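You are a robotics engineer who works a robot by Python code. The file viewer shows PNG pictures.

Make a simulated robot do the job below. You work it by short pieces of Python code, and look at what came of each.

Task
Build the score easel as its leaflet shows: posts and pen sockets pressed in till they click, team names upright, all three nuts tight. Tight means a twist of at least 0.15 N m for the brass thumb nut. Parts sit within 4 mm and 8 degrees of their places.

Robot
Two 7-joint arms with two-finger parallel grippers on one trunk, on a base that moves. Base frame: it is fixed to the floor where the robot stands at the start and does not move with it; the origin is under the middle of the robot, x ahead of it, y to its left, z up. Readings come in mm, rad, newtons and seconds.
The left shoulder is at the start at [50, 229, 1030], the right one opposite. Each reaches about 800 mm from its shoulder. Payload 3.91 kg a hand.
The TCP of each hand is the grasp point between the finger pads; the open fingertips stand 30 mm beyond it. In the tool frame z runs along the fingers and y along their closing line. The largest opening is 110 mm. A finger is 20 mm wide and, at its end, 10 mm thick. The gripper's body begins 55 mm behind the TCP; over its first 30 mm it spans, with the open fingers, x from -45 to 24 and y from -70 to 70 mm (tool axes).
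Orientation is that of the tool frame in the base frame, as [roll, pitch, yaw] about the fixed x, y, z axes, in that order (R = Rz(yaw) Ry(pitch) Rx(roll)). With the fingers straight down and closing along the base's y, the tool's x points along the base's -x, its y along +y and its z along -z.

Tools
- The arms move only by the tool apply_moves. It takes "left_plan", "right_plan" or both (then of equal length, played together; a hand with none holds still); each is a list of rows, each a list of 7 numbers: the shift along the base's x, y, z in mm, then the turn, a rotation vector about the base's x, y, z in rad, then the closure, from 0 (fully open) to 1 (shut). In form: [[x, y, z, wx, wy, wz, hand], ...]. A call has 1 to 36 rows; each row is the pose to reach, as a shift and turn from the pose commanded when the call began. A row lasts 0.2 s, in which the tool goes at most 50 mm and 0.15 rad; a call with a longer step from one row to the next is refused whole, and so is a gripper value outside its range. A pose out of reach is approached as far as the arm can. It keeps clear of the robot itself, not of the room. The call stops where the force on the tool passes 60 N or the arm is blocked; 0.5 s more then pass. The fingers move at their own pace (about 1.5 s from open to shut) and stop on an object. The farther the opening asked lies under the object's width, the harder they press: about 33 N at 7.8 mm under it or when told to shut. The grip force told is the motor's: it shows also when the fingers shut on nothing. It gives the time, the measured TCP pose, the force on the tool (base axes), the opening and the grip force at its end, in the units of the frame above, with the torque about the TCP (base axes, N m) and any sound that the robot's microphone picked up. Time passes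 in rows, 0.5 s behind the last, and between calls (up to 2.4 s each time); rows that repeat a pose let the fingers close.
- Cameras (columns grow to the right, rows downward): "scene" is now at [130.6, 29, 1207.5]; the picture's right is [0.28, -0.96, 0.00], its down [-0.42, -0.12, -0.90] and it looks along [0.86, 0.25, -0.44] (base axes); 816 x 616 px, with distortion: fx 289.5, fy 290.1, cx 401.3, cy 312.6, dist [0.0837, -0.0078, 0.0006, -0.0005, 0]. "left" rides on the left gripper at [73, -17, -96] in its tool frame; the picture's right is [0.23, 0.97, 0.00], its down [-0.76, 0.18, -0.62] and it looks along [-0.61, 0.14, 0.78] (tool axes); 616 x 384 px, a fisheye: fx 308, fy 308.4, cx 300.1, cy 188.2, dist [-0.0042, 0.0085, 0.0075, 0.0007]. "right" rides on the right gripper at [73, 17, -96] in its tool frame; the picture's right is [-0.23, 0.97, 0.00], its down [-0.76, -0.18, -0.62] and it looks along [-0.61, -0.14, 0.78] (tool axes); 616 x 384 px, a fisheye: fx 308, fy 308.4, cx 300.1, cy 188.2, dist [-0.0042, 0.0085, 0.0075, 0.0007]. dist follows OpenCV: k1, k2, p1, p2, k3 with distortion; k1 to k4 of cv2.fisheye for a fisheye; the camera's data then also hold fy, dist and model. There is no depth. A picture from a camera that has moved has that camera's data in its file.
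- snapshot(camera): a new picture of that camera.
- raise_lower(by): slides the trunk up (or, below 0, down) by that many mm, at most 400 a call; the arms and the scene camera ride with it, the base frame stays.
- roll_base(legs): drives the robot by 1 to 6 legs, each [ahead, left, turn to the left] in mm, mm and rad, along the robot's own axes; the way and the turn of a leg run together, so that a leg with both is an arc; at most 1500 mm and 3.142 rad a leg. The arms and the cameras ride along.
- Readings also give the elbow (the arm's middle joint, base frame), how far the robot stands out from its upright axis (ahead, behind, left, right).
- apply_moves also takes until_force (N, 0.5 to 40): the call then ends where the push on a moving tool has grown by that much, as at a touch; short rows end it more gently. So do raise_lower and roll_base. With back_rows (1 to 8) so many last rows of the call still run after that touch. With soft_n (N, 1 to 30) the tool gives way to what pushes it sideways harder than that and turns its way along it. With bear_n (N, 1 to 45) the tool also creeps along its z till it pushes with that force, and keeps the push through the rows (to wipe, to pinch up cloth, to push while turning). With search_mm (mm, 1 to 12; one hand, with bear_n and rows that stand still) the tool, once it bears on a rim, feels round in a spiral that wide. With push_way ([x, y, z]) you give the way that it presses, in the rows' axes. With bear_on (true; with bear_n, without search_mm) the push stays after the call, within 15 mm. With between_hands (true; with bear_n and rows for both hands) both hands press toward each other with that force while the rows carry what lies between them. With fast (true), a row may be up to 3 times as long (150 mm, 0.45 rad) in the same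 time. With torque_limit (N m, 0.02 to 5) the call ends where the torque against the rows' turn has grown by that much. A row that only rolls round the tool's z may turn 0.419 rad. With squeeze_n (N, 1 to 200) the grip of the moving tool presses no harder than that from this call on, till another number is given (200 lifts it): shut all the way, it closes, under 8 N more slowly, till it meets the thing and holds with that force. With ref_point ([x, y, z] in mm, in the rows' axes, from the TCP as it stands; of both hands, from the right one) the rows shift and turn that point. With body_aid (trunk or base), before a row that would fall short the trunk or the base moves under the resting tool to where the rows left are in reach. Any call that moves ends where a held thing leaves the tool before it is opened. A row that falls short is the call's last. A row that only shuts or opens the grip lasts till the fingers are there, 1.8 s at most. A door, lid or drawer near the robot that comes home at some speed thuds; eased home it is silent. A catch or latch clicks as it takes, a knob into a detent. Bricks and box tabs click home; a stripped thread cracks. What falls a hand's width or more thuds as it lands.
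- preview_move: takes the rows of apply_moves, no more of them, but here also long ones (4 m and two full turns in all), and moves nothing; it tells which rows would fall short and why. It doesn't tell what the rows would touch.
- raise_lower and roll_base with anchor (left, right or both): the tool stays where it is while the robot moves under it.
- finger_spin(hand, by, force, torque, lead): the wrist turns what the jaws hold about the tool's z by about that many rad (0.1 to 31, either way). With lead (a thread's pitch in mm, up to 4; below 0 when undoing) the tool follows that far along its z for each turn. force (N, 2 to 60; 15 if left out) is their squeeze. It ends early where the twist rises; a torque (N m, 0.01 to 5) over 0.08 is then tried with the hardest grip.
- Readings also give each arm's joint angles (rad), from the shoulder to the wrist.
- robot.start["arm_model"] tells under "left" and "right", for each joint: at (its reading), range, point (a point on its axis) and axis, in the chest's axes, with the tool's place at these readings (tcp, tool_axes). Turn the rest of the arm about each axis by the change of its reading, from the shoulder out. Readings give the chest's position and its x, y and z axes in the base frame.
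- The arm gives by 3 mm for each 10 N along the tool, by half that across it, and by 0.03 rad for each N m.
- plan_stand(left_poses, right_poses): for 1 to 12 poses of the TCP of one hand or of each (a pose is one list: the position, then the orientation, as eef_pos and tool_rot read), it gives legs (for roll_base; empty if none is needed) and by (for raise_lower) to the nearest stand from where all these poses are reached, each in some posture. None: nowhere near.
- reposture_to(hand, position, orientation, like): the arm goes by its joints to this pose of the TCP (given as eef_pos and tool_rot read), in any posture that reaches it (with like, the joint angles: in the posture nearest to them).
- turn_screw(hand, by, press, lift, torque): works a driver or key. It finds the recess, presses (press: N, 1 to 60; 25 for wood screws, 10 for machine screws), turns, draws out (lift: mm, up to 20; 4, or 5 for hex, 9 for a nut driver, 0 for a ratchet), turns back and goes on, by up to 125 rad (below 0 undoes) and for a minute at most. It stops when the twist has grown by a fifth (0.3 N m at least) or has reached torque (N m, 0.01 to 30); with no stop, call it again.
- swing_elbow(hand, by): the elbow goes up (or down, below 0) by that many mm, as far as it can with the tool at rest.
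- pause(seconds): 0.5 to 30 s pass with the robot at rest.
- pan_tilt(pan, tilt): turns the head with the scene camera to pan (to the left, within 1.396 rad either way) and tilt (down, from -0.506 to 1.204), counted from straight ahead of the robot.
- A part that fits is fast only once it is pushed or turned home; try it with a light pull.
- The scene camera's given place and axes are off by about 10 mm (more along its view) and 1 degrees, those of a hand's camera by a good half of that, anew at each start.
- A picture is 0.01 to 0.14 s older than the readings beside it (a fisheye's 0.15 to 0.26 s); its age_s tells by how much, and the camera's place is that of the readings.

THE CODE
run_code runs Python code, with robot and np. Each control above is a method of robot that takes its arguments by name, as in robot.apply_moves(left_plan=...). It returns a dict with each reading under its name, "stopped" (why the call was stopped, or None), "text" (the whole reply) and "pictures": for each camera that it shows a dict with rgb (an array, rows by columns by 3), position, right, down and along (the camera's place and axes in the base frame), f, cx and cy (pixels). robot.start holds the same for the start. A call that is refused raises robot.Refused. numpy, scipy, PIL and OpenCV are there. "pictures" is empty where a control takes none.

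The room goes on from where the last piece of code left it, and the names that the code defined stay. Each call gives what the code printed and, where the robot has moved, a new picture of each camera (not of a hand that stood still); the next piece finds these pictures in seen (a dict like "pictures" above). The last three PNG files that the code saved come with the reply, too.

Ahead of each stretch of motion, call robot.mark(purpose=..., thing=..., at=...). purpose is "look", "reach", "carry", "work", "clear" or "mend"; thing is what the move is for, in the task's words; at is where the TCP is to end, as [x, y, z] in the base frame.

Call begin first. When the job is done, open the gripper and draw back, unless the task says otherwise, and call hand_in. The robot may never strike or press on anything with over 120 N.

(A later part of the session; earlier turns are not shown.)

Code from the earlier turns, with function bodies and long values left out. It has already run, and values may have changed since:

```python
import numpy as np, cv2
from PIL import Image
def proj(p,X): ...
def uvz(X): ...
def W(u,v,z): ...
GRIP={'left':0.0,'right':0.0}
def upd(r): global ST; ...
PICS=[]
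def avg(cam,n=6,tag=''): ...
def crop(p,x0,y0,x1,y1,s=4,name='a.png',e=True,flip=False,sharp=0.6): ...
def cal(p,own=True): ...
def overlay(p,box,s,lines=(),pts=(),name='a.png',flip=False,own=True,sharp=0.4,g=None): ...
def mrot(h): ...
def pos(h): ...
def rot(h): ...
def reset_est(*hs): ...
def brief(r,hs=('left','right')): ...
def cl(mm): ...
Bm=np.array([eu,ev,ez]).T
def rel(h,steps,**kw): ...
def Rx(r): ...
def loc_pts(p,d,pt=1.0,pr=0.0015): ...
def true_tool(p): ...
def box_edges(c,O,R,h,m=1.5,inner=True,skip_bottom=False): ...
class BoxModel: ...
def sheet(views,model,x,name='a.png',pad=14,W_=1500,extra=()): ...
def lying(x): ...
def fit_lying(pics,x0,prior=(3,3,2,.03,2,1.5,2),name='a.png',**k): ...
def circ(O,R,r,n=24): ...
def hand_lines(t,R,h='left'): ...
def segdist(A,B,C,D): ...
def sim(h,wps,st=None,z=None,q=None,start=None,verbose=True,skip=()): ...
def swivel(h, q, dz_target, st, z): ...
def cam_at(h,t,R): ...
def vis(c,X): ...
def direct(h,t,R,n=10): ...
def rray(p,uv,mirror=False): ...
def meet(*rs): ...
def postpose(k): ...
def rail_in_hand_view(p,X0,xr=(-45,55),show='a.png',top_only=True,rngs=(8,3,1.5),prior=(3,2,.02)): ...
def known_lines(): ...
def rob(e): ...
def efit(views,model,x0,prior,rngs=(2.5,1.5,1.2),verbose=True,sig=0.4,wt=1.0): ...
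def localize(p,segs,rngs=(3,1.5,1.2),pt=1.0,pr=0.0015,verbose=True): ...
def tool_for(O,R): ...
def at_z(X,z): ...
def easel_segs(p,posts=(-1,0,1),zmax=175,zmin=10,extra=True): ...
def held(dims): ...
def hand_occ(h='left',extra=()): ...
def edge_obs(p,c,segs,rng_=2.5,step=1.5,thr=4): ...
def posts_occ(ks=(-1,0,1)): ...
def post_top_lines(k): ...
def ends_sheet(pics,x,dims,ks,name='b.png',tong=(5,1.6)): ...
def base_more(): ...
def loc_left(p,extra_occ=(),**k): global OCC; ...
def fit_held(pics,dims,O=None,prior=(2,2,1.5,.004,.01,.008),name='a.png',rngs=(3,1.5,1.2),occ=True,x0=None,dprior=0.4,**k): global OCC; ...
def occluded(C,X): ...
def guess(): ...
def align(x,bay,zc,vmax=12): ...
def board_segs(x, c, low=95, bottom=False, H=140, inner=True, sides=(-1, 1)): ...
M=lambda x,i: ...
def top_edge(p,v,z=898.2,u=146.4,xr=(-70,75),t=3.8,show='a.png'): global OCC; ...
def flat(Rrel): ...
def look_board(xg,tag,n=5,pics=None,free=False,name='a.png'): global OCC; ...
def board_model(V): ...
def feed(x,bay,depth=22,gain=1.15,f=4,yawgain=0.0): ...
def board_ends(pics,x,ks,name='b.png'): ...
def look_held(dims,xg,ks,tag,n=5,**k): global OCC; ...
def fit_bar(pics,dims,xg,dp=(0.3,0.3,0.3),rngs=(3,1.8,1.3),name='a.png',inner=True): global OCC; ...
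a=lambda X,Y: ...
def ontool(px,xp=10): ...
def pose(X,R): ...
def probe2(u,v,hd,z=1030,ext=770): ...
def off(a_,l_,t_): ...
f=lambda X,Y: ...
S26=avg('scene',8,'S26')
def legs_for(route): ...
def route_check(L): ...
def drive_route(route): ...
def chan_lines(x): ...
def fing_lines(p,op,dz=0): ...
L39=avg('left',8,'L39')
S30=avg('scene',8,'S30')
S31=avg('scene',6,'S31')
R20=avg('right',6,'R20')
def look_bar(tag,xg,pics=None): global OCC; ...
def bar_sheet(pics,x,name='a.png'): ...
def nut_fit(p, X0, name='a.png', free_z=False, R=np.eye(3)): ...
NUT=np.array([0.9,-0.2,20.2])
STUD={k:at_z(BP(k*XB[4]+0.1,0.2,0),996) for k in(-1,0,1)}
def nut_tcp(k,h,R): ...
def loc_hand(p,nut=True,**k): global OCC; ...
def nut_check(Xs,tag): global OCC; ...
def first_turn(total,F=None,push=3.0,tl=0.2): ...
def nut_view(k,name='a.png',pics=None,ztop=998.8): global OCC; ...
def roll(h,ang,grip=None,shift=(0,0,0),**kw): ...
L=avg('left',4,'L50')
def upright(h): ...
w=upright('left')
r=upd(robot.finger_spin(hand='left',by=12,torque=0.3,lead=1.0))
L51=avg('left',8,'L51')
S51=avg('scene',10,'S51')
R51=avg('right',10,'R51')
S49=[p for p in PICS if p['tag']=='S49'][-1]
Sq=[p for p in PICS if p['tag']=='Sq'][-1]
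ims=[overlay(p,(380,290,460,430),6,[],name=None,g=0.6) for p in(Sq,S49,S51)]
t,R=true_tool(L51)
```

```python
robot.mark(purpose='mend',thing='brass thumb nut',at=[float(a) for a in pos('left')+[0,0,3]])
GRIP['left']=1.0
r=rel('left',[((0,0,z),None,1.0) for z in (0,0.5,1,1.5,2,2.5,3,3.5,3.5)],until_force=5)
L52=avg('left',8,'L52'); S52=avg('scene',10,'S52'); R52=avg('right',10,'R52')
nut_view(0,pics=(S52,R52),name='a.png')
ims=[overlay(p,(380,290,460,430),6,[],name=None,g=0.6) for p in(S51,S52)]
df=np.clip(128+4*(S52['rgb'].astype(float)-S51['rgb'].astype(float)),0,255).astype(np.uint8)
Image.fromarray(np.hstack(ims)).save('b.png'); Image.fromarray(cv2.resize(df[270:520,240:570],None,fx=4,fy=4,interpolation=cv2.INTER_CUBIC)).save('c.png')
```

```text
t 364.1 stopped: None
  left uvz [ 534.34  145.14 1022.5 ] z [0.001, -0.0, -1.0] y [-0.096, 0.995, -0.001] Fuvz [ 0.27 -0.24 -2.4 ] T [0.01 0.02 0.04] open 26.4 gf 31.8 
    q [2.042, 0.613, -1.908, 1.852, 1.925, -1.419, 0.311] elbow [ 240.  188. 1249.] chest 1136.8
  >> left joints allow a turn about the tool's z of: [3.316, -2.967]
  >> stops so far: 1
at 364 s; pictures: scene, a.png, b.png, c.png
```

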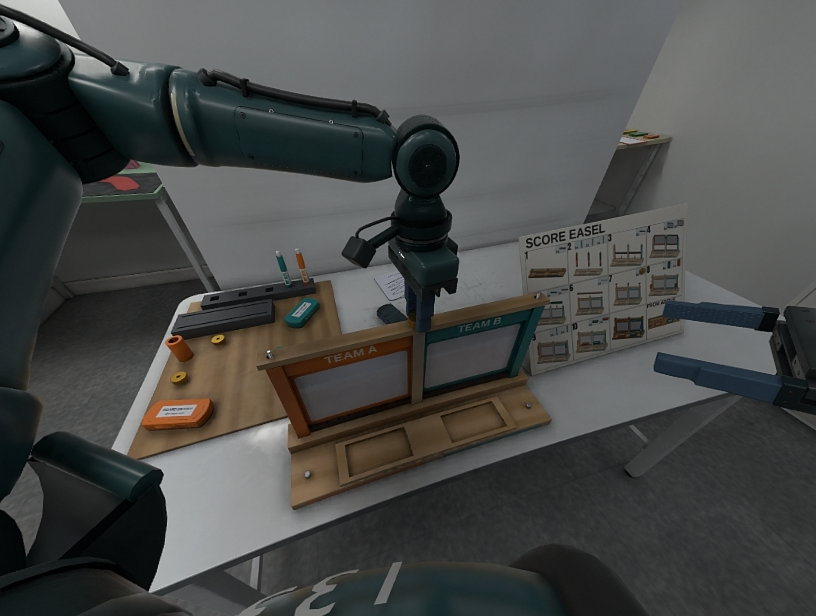

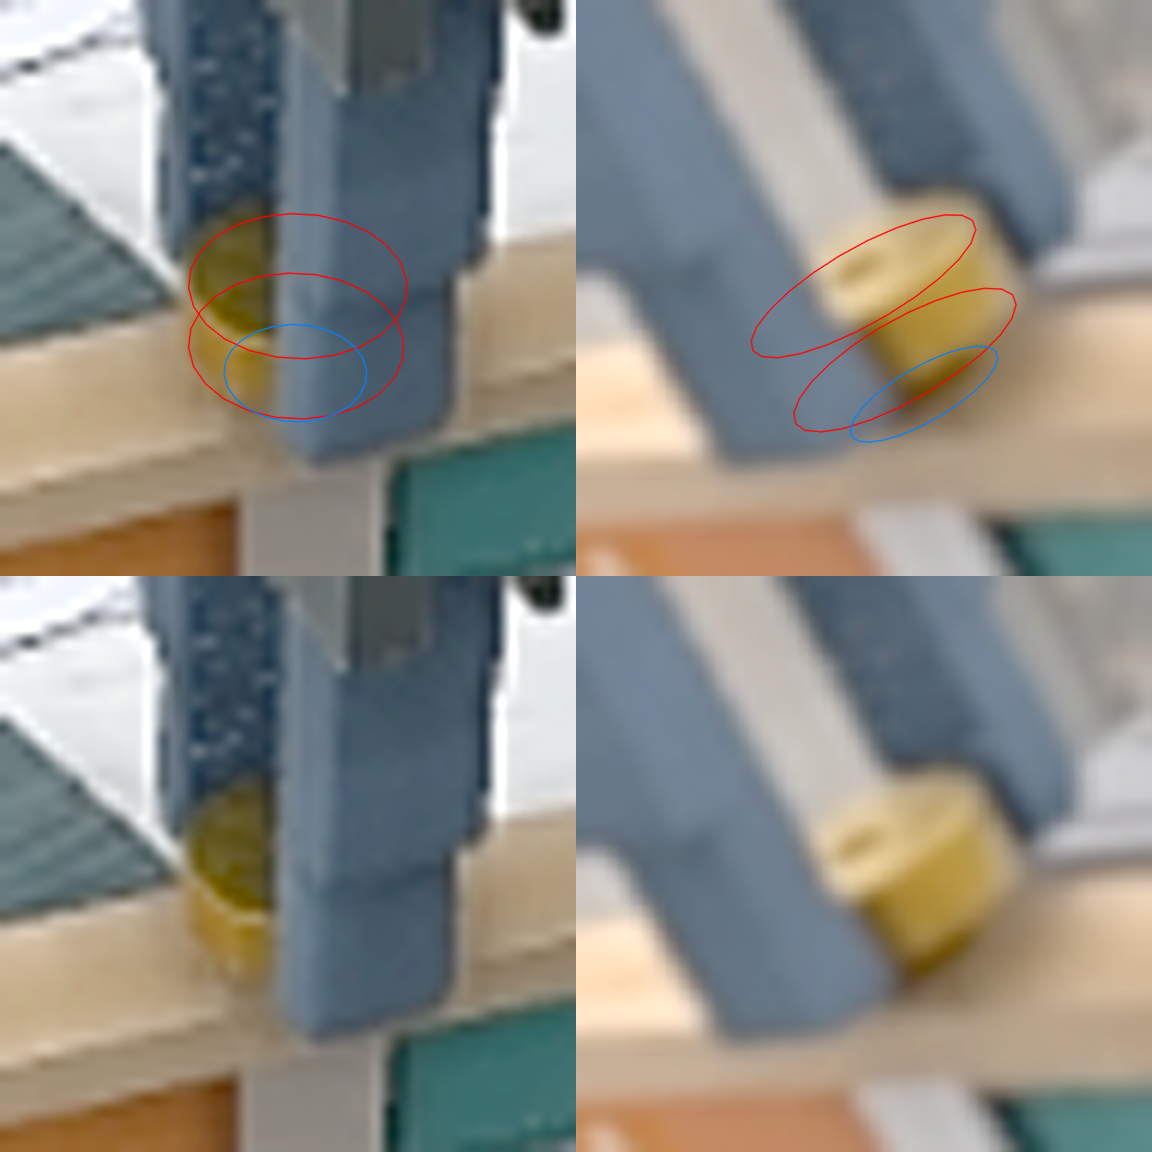

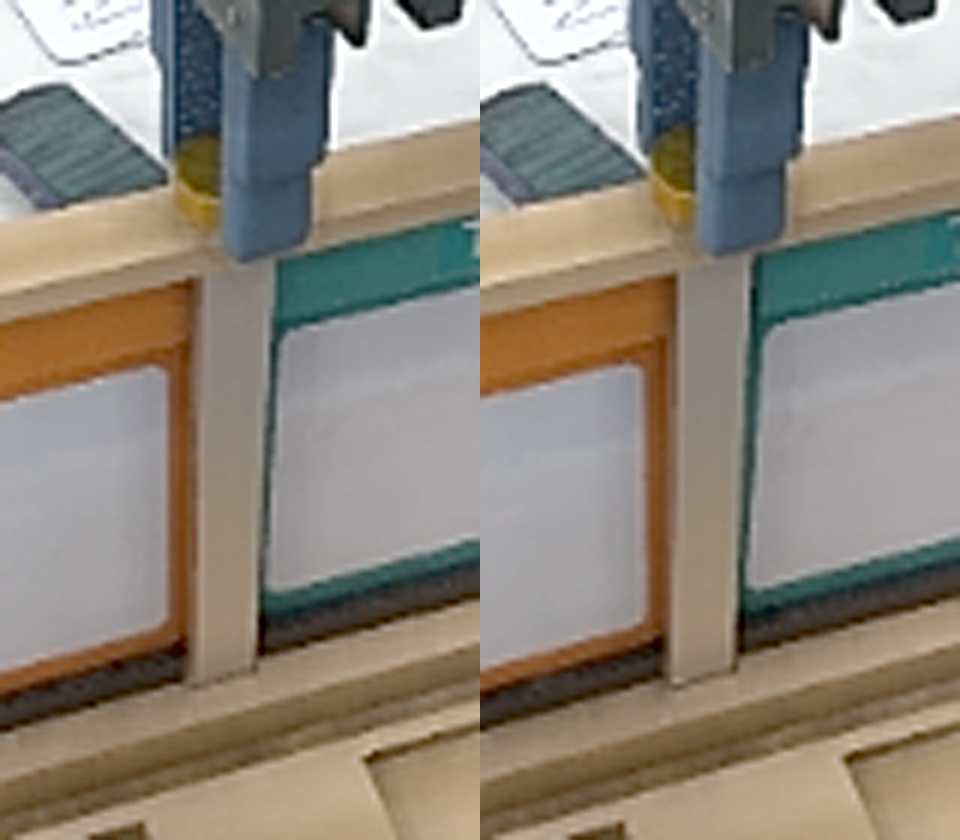

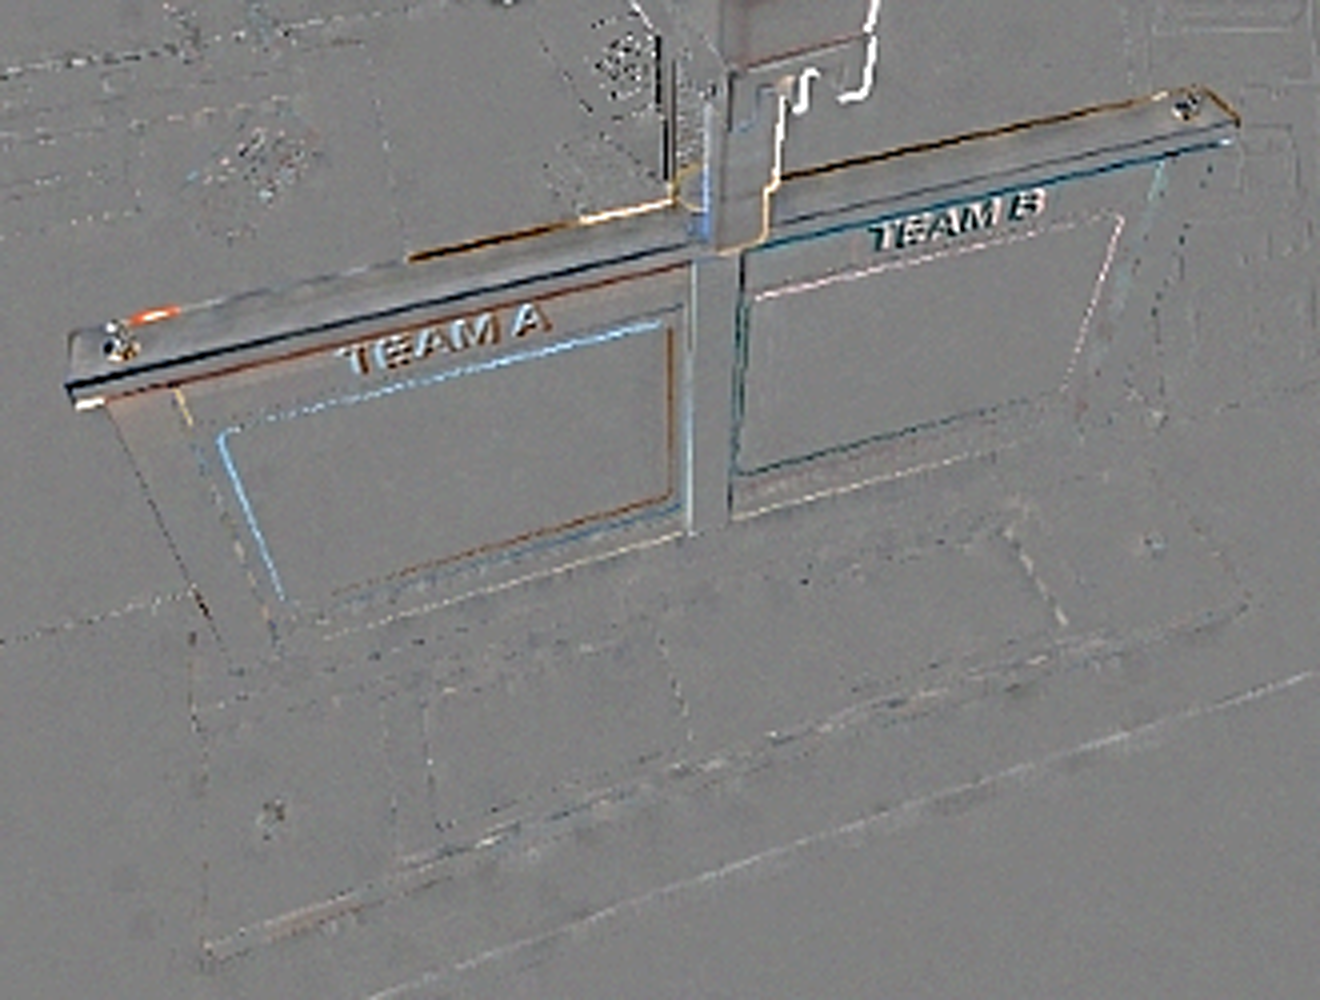

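```python
def top_model(x,i,k=None):
    # x: strips A,B (v,z,pitch,yaw) ; posts (v,z)x3 ; strip half width
    S=[]
    for j,uc in enumerate((430.04,638.05)):
        v,z,pt,yw=x[4*j:4*j+4]
        for sg in(-1,1): S.append([W(uc-88,v+sg*x[14]-88*yw,z-88*pt),W(uc+88,v+sg*x[14]+88*yw,z+88*pt)])
    for j in range(3):
        u=uvz(STUD[j-1])[0]; v,z=x[8+2*j:10+2*j]
        for sg in(-1,1): S.append([W(u-9,v+sg*x[15],z),W(u+9,v+sg*x[15],z)])
    return S
g=lambda t:[p for p in PICS if p['tag']==t][-1]
x0=np.array([143.3,973,0,.004,144.1,973,0,.004,142.9,974,143.7,974,144.5,974,6.9,9.9])
ims=[]
for p,k,s,h in((S31,-1,14,17),(S31,1,14,17),(S26,0,14,17),(S26,1,14,17),(S30,0,14,17),(R20,1,8,30),(R20,0,14,17),(S30,-1,14,17)):
    if 'dd' not in p:
        OCC=hand_occ()+hand_occ('right')[:3]; localize(p,easel_segs(p,zmax=150),verbose=False); OCC=[]
    uv=proj(cal(p),at_z(STUD[k],972)).astype(int)
    im=overlay(p,(uv[0]-h,uv[1]-h,uv[0]+h,uv[1]+h),s,[s_ for s_ in top_model(x0,0)],name=None,sharp=0.2,g=0.6); o=np.zeros((480,480,3),np.uint8); o[:im.shape[0],:im.shape[1]]=im; ims.append(o)
Image.fromarray(np.vstack([np.hstack(ims[:4]),np.hstack(ims[4:])])).save('a.png')
crop(g('L50'),130,0,616,200,3,'b.png')
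```

```text
at 364 s; pictures: a.png, b.png
```

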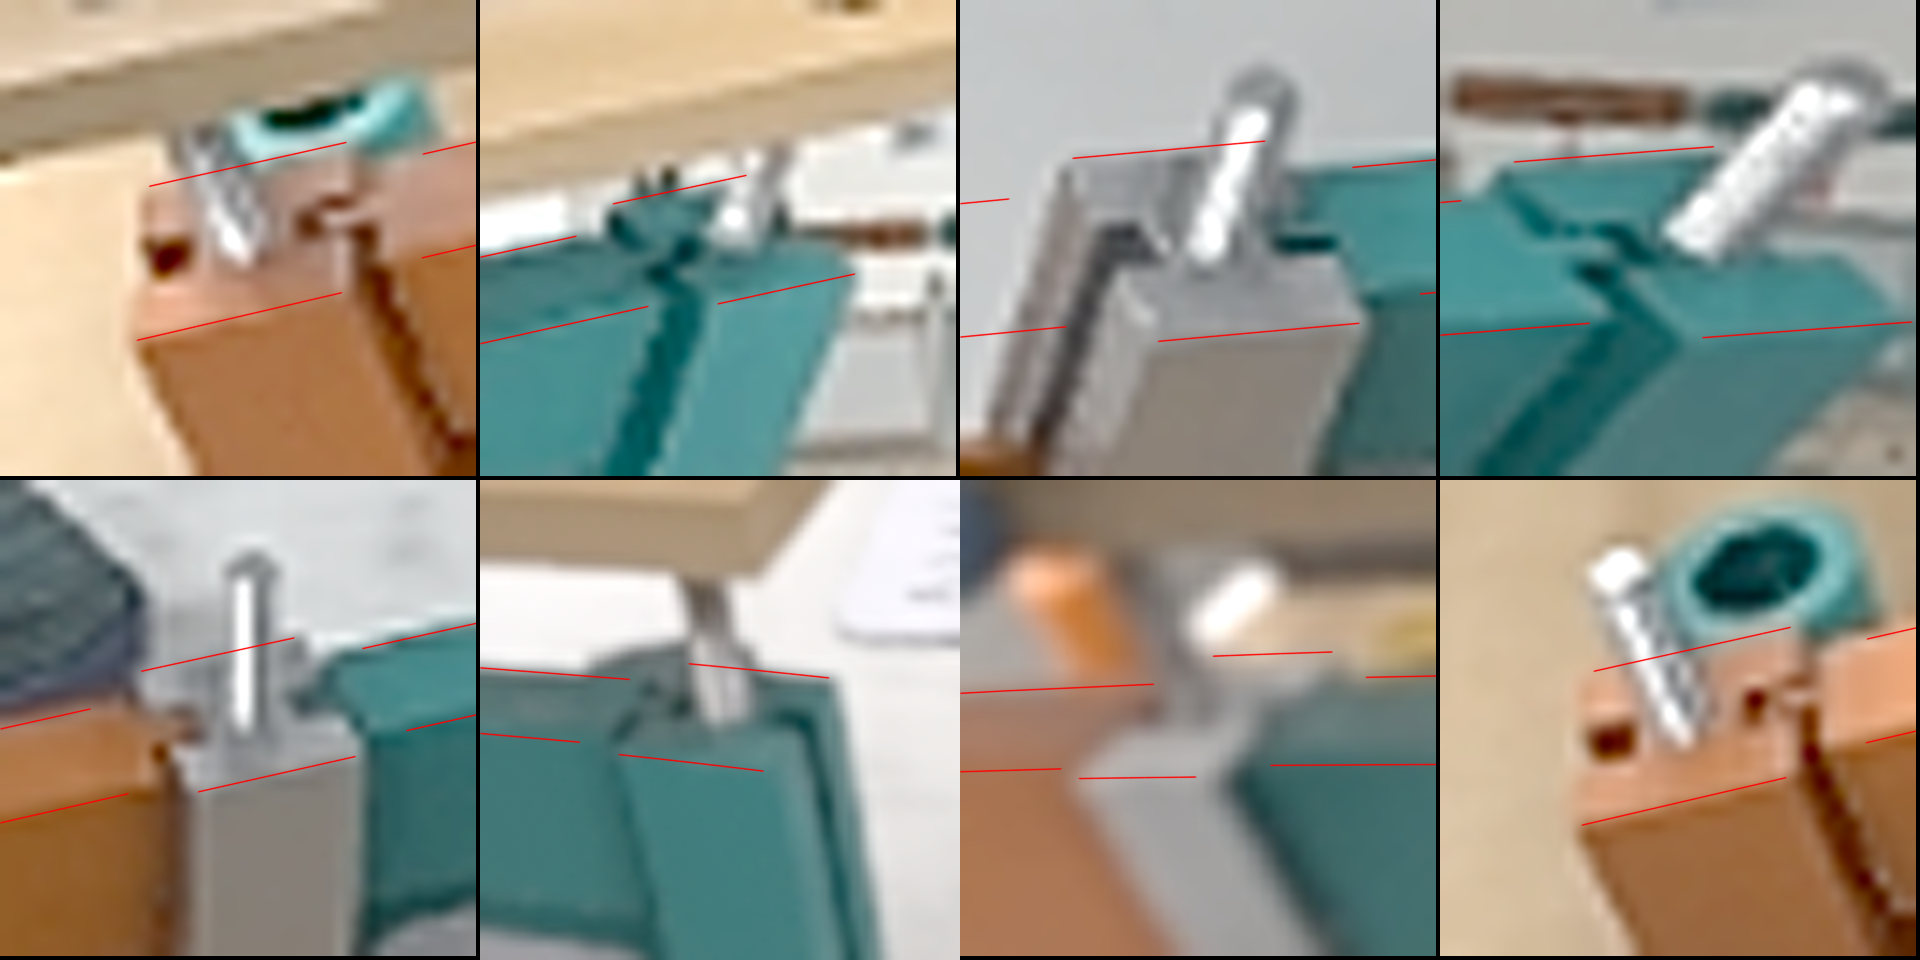

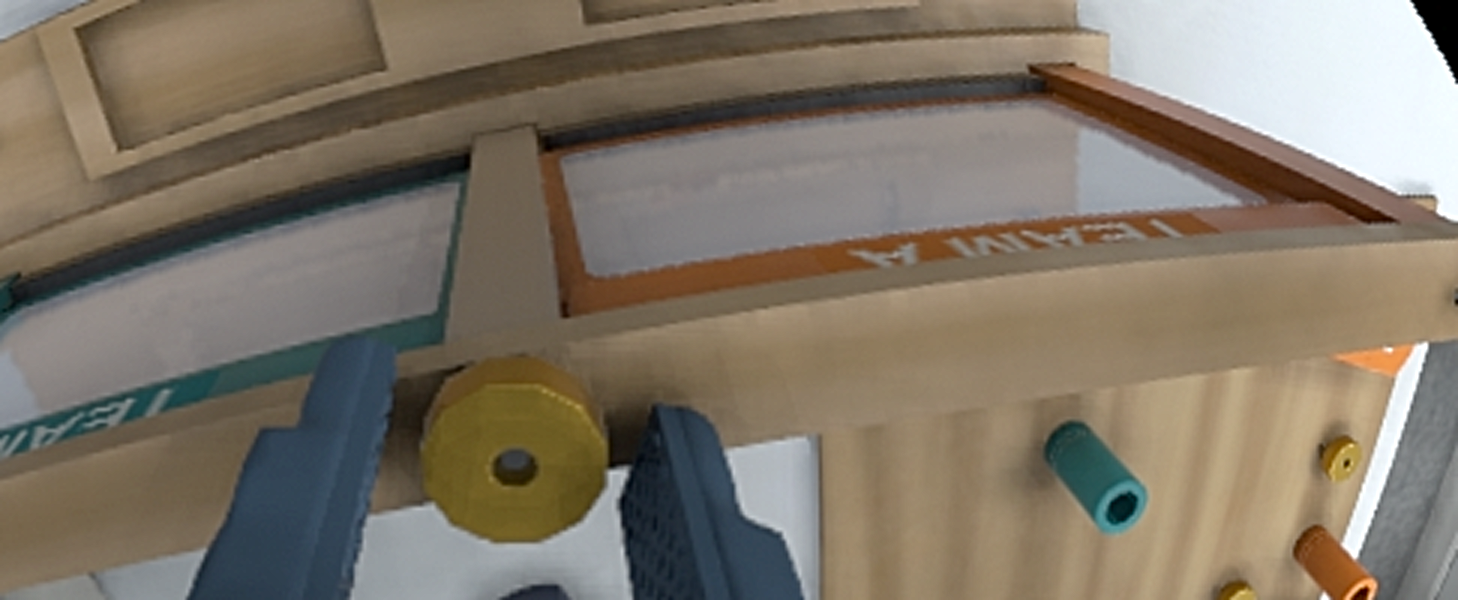

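```python
Sp,Rp_=g('Sp'),g('Rp')
def views_model(sel):
    def M(x,i):
        S=top_model(x,i); return [S[j] for j in sel[i]]
    return M
pics=[S31,R20,S26,S30,L39]
sel=[[0,2,4,5,8,9,1,3],[0,1,2,3,4,6,7,8,9],[2,3,4,5,6,7,8,9],[0,1,2,3,4,5,6,7,8,9],[1]]
V=[(p,cal(p)) for p in pics]
OCC=[]
xx=efit(V,views_model(sel),x0,[1,1.5,.005,.005]*2+[0.4,1.5]*3+[0.3,0.3],rngs=(1.5,1.2))
print('A',xx[:4],'ends z',xx[1]-93*xx[2],xx[1]+93*xx[2],'B',xx[4:8],xx[5]-93*xx[6],xx[5]+93*xx[6],'posts',xx[8:14])
```

```text
efit n [287, 268, 239, 326, 157] med|e| 0.13 x [143.6564, 973.3176, 0.0021, 0.0034, 144.4418, 973.5061, 0.0002, 0.0046, 142.8813, 973.9335, 143.722, 973.6809, 144.3322, 974.2283, 6.6677, 9.9257] sd [0.074, 0.123, 0.002, 0.001, 0.193, 0.206, 0.003, 0.003, 0.357, 0.471, 0.35, 0.471, 0.329, 0.341, 0.046, 0.108]
A [143.66 973.32   0.     0.  ] ends z 973.1208455404434 973.5143094375281 B [144.44 973.51   0.     0.  ] 973.4881770685904 973.52396384759 posts [142.88 973.93 143.72 973.68 144.33 974.23]
at 364 s; pictures: none, as the robot has not moved
```

```python
def spin_rows(h,ang,step=0.39,shift=(0,0,0),grip=1.0):
    ax=np.array([0,0,-1.]); n=int(np.ceil(abs(ang)/step))
    return [[float(v) for v in np.r_[Bm@np.array(shift,float),ax*ang*(i+1)/n,grip]] for i in range(n)]
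def turn(ang,step=0.39,rest=1,**kw):
    rows=spin_rows('left',ang,step); rows+=[rows[-1]]*rest
    r=upd(robot.apply_moves(left_plan=rows,ref_point=[float(v) for v in rot('left')@np.r_[NUT[:2],0]],**kw)); reset_est('left'); brief(r,('left',)); return r
NUT=np.array([0.8,0,21.3])
robot.mark(purpose='mend',thing='middle post',at=[float(a) for a in pos('left')-[0,0,3]])
r=turn(-1.6,step=0.3)
r=rel('left',[((0,0,-z),) for z in (1,2,3,4,5,6,7,8,9,10)],until_force=14)
```

```text
t 365.7 stopped: None
  left uvz [ 533.46  145.73 1022.4 ] z [-0.003, -0.001, -1.0] y [-0.993, -0.12, 0.004] Fuvz [-0.15 -1.39 -5.4 ] T [-0.01  0.04  0.  ] open 25.7 gf 30.7 
    q [2.176, 0.562, -2.079, 1.85, 2.026, -1.307, 1.854] elbow [ 244.  174. 1284.] chest 1136.7
  >> left joints allow a turn about the tool's z of: [4.887, -1.396]
  >> stops so far: 1
t 367.9 stopped: None
  left uvz [ 533.23  144.64 1020.4 ] z [0.001, 0.005, -1.0] y [-0.993, -0.119, -0.002] Fuvz [-1.6   0.19 12.2 ] T [-0.08  0.12 -0.03] open 25.7 gf 30.9 
    q [2.169, 0.564, -2.077, 1.852, 2.016, -1.302, 1.855] elbow [ 246.  173. 1284.] chest 1136.3
  >> left joints allow a turn about the tool's z of: [4.887, -1.396]
  >> heard: snap
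  >> stops so far: 1
at 368 s; pictures: scene, left
```

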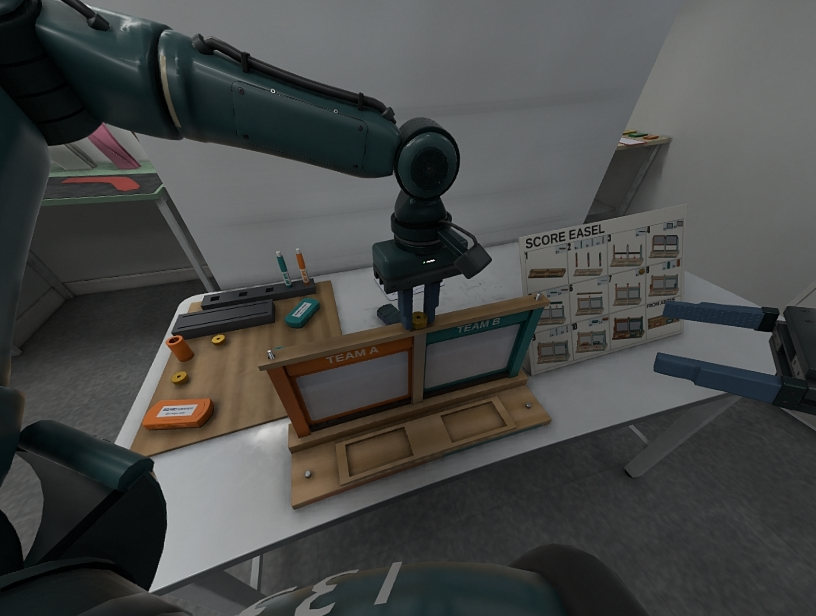

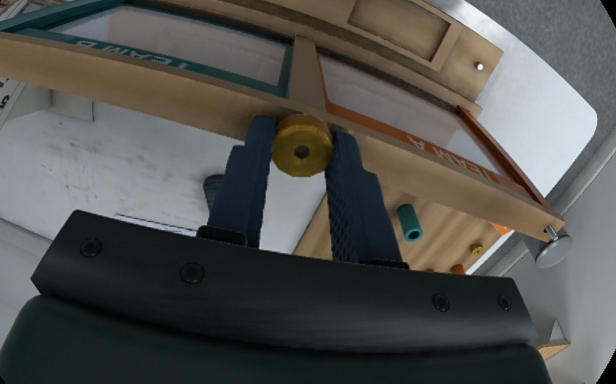

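```python
robot.mark(purpose='work',thing='brass thumb nut',at=[float(a) for a in pos('left')])
def ft(n=8):
    F=[];T=[]
    for i in range(n):
        r=robot.snapshot(camera='left')
        if 'left_torque' not in r: return None
        F.append(r['left_ft_force']); T.append(r['left_torque'])
    F=np.array(F)@Bm; T=np.array(T)@Bm; print('F',F.mean(0),'T',T.mean(0).round(3).tolist(),'sd',T.std(0).round(3).tolist()); return F.mean(0),T.mean(0)
print(ft())
def heading(h='left'):
    y=Bm.T@mrot(h)[:,1]; return np.arctan2(y[1],y[0])-np.pi/2
h0=heading()
r=turn(0.9,step=0.15,torque_limit=0.12); print(np.unwrap([h0,heading()])@[1,-1]); ft()
```

```text
None
t 369.5 stopped: None
  left uvz [ 534.95  144.79 1020.2 ] z [0.006, 0.005, -1.0] y [-0.712, 0.702, -0.001] Fuvz [-1.86 -0.4  11.8 ] T [0.14 0.05 0.01] open 25.7 gf 30.8 
    q [2.089, 0.595, -1.977, 1.852, 1.953, -1.367, 0.99] elbow [ 240.  185. 1265.] chest 1136.3
  >> left joints allow a turn about the tool's z of: [4.014, -2.269]
  >> stops so far: 1
0.8979967779371982
at 369 s; pictures: scene, left
```

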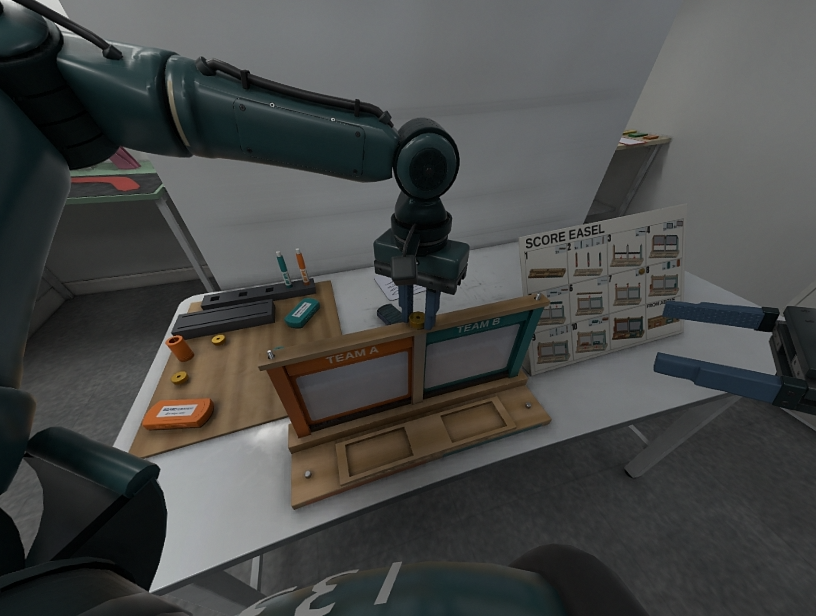

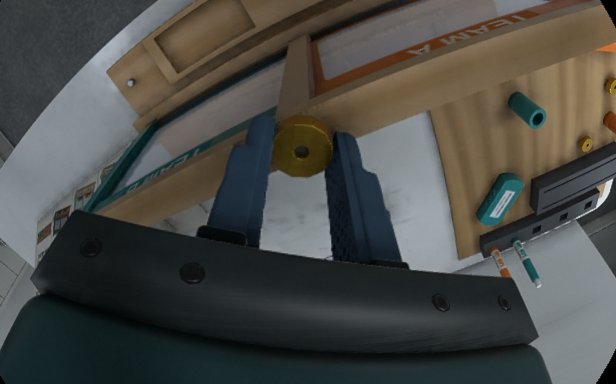

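```python
def turn(ang,step=0.39,rest=1,shift=(0,0,0),**kw):
    h0=heading(); rows=spin_rows('left',ang,step,shift); rows+=[rows[-1]]*rest
    r=upd(robot.apply_moves(left_plan=rows,ref_point=[float(v) for v in rot('left')@np.r_[NUT[:2],0]],**kw)); reset_est('left'); brief(r,('left',)); print('turned',np.unwrap([h0,heading()])@[1,-1]); return r
r=turn(0.6,step=0.05,shift=(-0.6,-0.1,0),torque_limit=0.09)
```

```text
t 373.3 stopped: stopped in row 12 (left hand): the torque grew by the amount asked; the commanded pose is now the measured one
  left uvz [ 534.66  145.12 1019.7 ] z [0.009, 0.001, -1.0] y [-0.229, 0.973, -0.001] Fuvz [-1.18 -1.77 -1.4 ] T [-0.13  0.02 -0.03] open 25.6 gf 30.7 
    q [2.042, 0.613, -1.916, 1.854, 1.922, -1.405, 0.445] elbow [ 240.  191. 1252.] chest 1135.6
  >> left joints allow a turn about the tool's z of: [3.491, -2.793]
  >> heard: pop
  >> stops so far: 1
  >> stopped in row 12 (left hand): the torque grew by the amount asked; the commanded pose is now the measured one
turned 0.5611858998118111
at 373 s; pictures: scene, left
```

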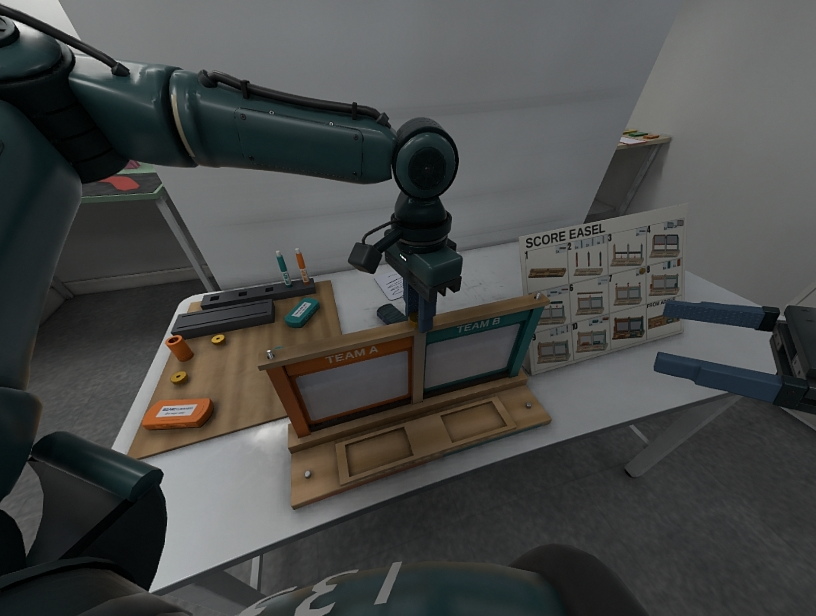

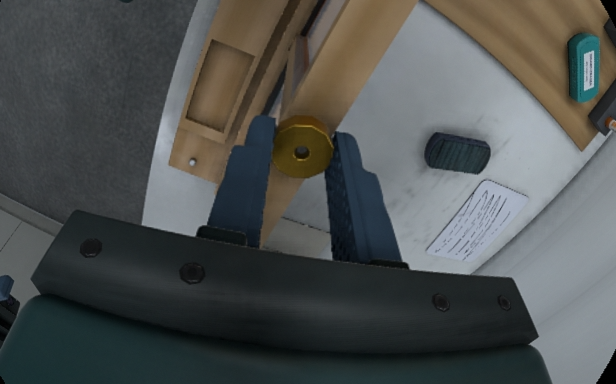

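```python
r=turn(1.2,step=0.05,torque_limit=0.25)
```

```text
t 375.9 stopped: stopped in row 6 (left hand): the torque grew by the amount asked; the commanded pose is now the measured one
  left uvz [ 534.64  144.81 1019.7 ] z [0.009, -0.003, -1.0] y [0.032, 0.999, -0.003] Fuvz [-0.3  -0.81  0.1 ] T [ 0.01  0.01 -0.16] open 25.6 gf 30.3 
    q [2.011, 0.623, -1.876, 1.855, 1.902, -1.429, 0.192] elbow [ 239.  194. 1245.] chest 1135.8
  >> left joints allow a turn about the tool's z of: [3.142, -3.142]
  >> stops so far: 1
  >> stopped in row 6 (left hand): the torque grew by the amount asked; the commanded pose is now the measured one
turned 0.26301799980865437
at 376 s; pictures: scene, left
```

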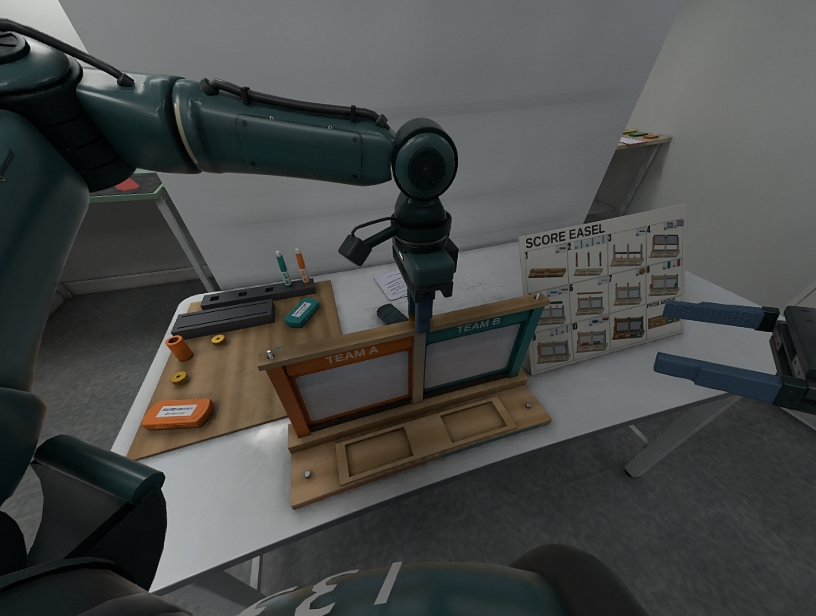

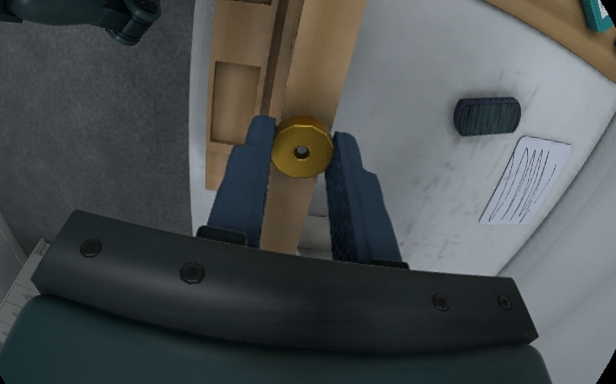

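```python
r=turn(0.10,step=0.035,rest=2)
```

```text
t 377.0 stopped: None
  left uvz [ 534.64  144.81 1019.7 ] z [0.009, -0.003, -1.0] y [0.112, 0.994, -0.002] Fuvz [-0.13 -0.66 -0.4 ] T [-0.03  0.    0.35] open 25.6 gf 30.5 
    q [2.0, 0.625, -1.864, 1.854, 1.895, -1.438, 0.11] elbow [ 238.  195. 1243.] chest 1135.8
  >> left joints allow a turn about the tool's z of: [3.142, -3.142]
  >> stops so far: 1
turned 0.07999100008134064
at 377 s; pictures: scene, left
```

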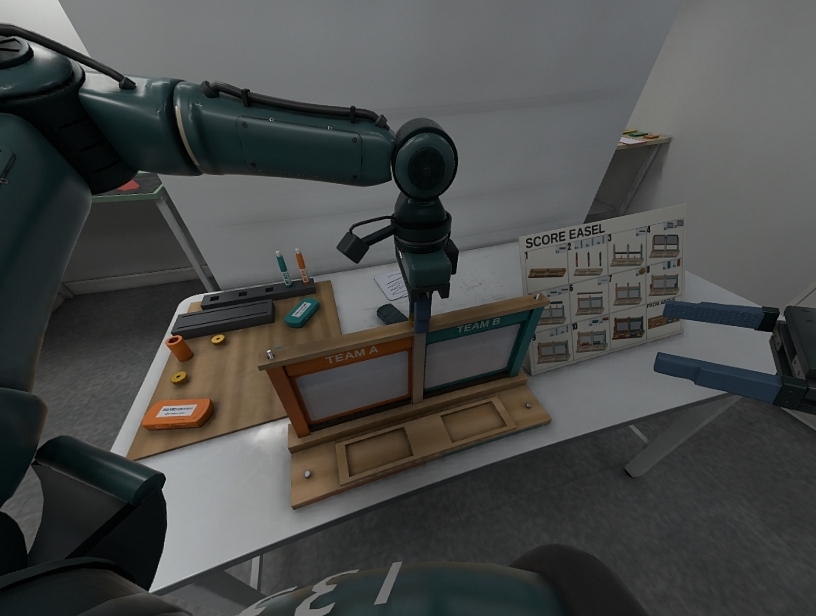

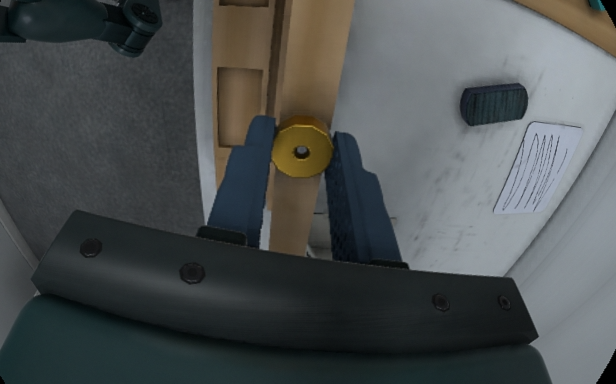

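```python
robot.mark(purpose='mend',thing='middle post',at=[float(a) for a in pos('left')-[0,0,1]])
r=turn(-0.035,step=0.035,rest=1)
r=rel('left',[((0,0,-z),) for z in (1,2,3,4,5,6,7,8)],until_force=15)
```

```text
t 377.5 stopped: None
  left uvz [ 534.57  144.69 1019.7 ] z [0.009, -0.002, -1.0] y [0.097, 0.995, -0.002] Fuvz [ 0.21 -0.77 -0.3 ] T [-0.02 -0.01 -0.21] open 25.6 gf 30.2 
    q [2.0, 0.625, -1.864, 1.855, 1.895, -1.438, 0.127] elbow [ 238.  195. 1243.] chest 1135.8
  >> left joints allow a turn about the tool's z of: [3.142, -3.142]
  >> stops so far: 1
turned -0.015000000000000124
t 379.8 stopped: stopped in row 8 (left hand): the force on the tool changed by as much as was asked; the commanded pose now lies on the row's line, as far along as the tool got
  left uvz [ 534.64  144.81 1019.6 ] z [0.009, -0.002, -1.0] y [0.09, 0.996, -0.002] Fuvz [-1.48 -1.43  2.4 ] T [-0.01  0.03 -0.05] open 25.6 gf 30.6 
    q [1.997, 0.625, -1.861, 1.854, 1.894, -1.44, 0.134] elbow [ 238.  194. 1242.] chest 1135.7
  >> left joints allow a turn about the tool's z of: [3.142, -3.142]
  >> stops so far: 1
  >> stopped in row 8 (left hand): the force on the tool changed by as much as was asked; the commanded pose now lies on the row's line, as far along as the tool got
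at 380 s; pictures: scene
```

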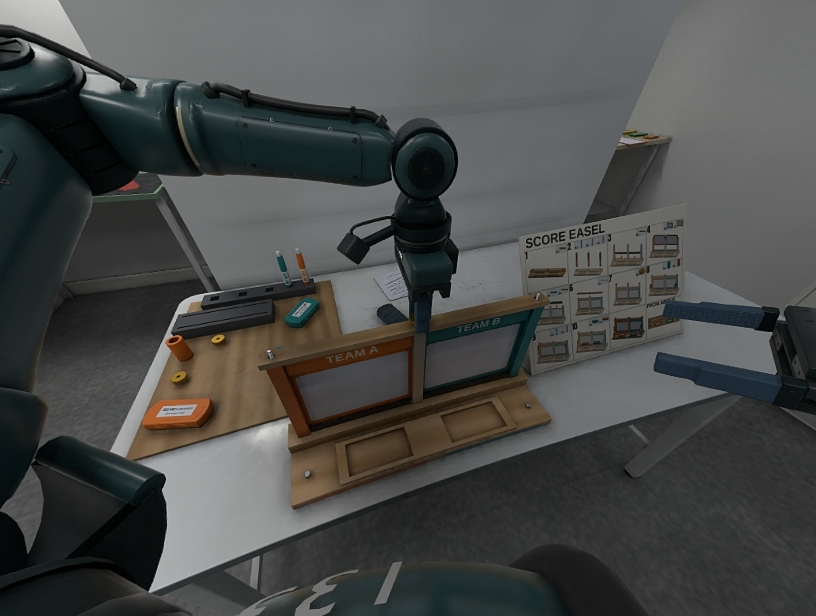

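```python
S53=avg('scene',6,'S53')
r=rel('left',[((0.2,0.2,z),) for z in (1,2,3,4,5,5)],until_force=8)
S54=avg('scene',6,'S54')
def diffim(A,B,name='c.png'):
    df=np.clip(128+4*(B['rgb'].astype(float)-A['rgb'].astype(float)),0,255).astype(np.uint8)
    Image.fromarray(cv2.resize(df[270:520,240:570],None,fx=3,fy=3,interpolation=cv2.INTER_CUBIC)).save(name)
diffim(S53,S54,'a.png'); diffim(S49,S53,'b.png')
```

```text
t 381.2 stopped: None
  left uvz [ 535.15  144.43 1022.2 ] z [0.009, -0.004, -1.0] y [0.09, 0.996, -0.004] Fuvz [-0.75 -0.3  -5.8 ] T [-0.02 -0.03 -0.01] open 25.6 gf 30.7 
    q [2.0, 0.627, -1.857, 1.854, 1.897, -1.445, 0.134] elbow [ 239.  196. 1239.] chest 1135.7
  >> left joints allow a turn about the tool's z of: [3.142, -3.142]
  >> stops so far: 1
at 381 s; pictures: scene, a.png, b.png
```

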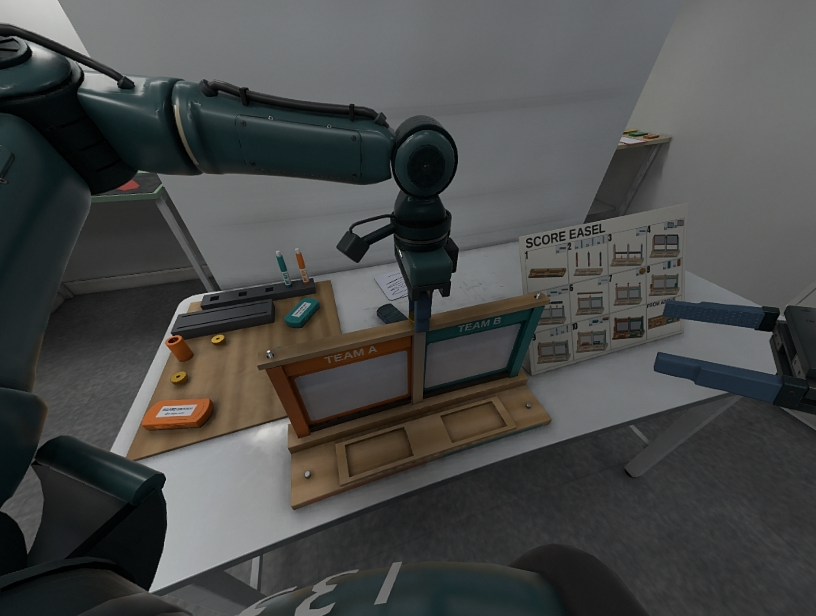

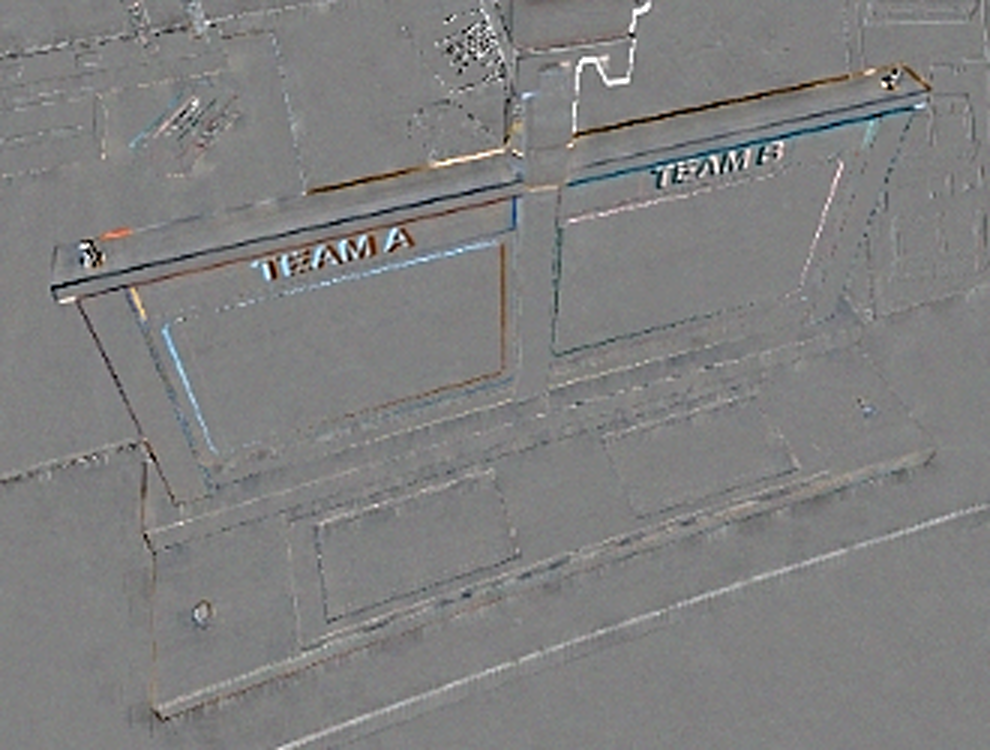

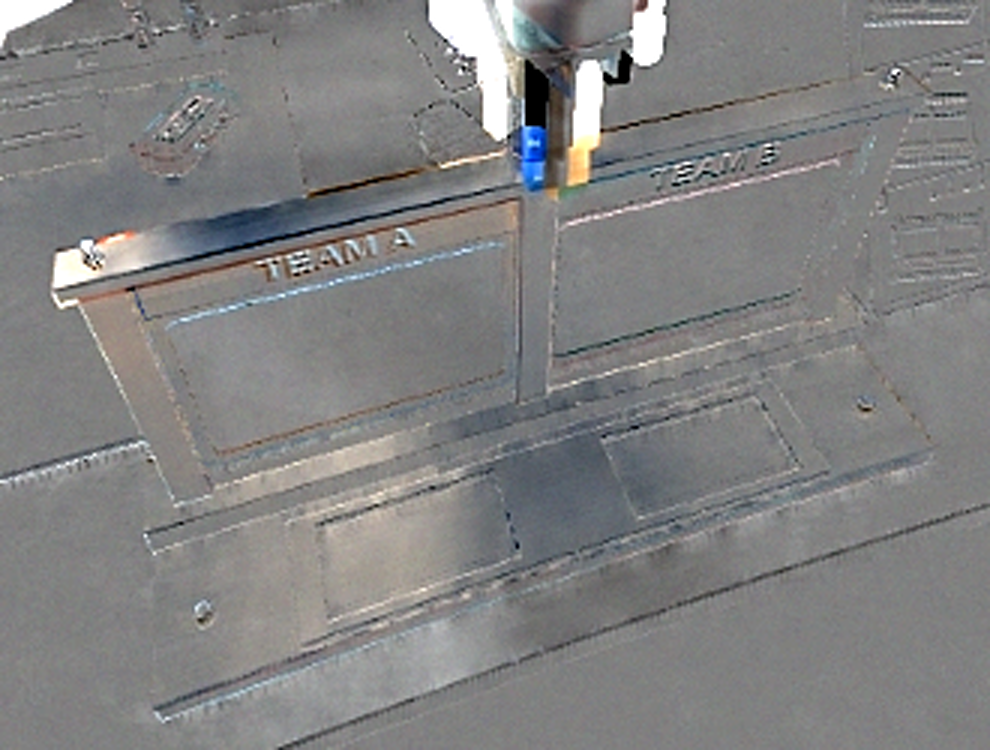

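```python
r=rel('left',[((-0.3,-0.5,-z),) for z in (1.5,3,4.5,6,7.5,9,10,11,12,13,13)])
S55=avg('scene',6,'S55'); diffim(S49,S55,'b.png')
```

```text
t 383.5 stopped: None
  left uvz [ 534.36  143.91 1019.9 ] z [0.013, 0.0, -1.0] y [0.089, 0.996, 0.002] Fuvz [-0.7 -0.5 15.2] T [-0.05  0.11 -0.02] open 25.6 gf 30.3 
    q [1.991, 0.628, -1.855, 1.857, 1.887, -1.438, 0.138] elbow [ 240.  195. 1237.] chest 1135.6
  >> left joints allow a turn about the tool's z of: [3.142, -3.142]
  >> heard: snap
  >> stops so far: 1
at 384 s; pictures: scene, b.png
```

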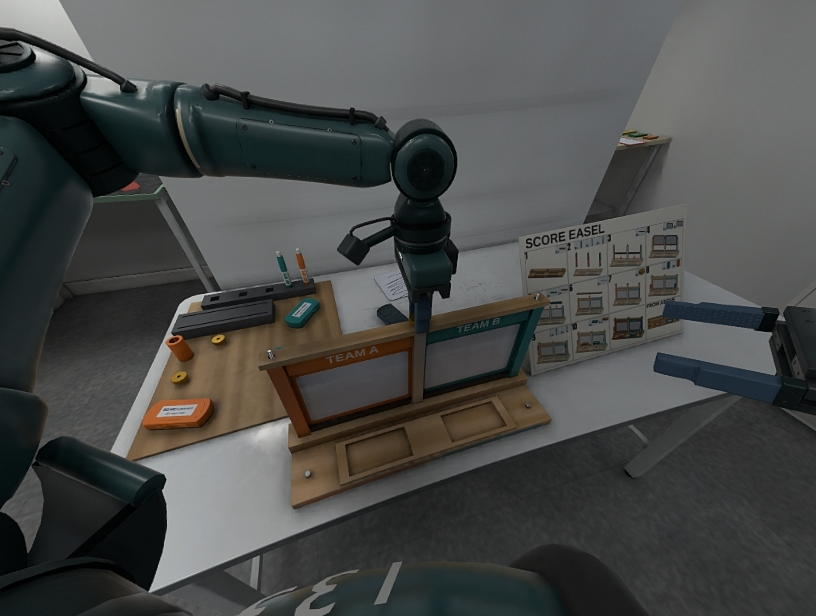

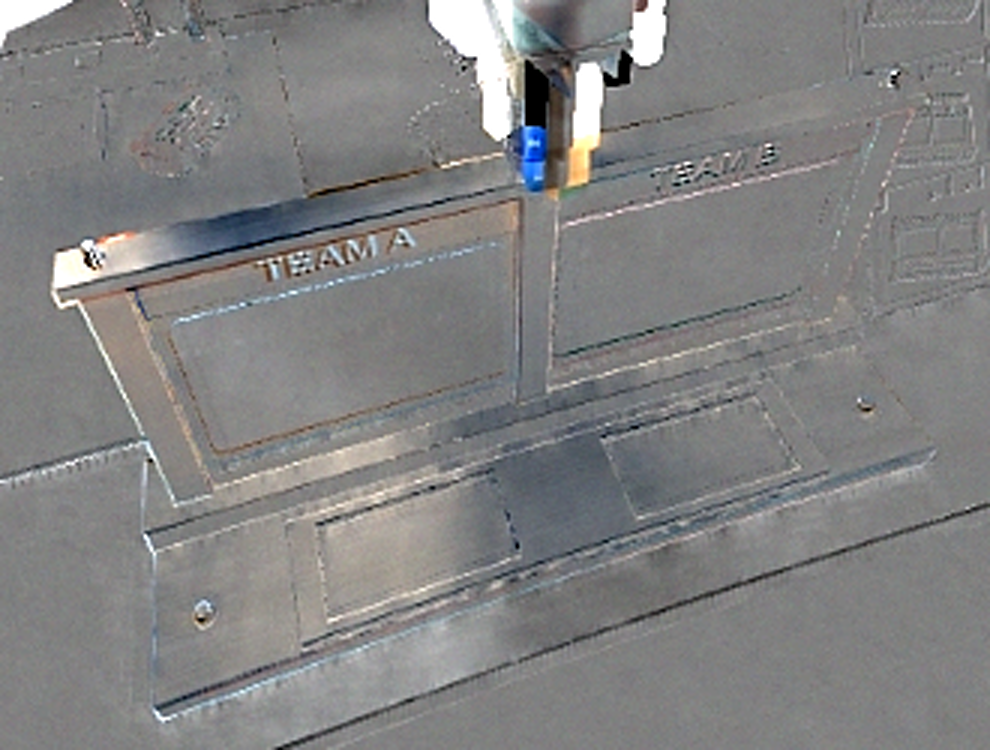

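```python
r=rel('left',[((0,0,z),) for z in (2,4,5.5,7,7,7)])
S56=avg('scene',6,'S56'); diffim(S55,S56,'b.png')
```

```text
t 384.8 stopped: None
  left uvz [ 534.34  144.   1020.  ] z [0.013, 0.0, -1.0] y [0.089, 0.996, 0.002] Fuvz [ 0.52 -0.38  4.6 ] T [-0.04  0.06  0.  ] open 25.6 gf 30.4 
    q [1.991, 0.63, -1.854, 1.859, 1.887, -1.44, 0.14] elbow [ 240.  195. 1237.] chest 1135.4
  >> left joints allow a turn about the tool's z of: [3.142, -3.142]
  >> heard: pop
  >> stops so far: 1
at 385 s; pictures: scene, b.png
```

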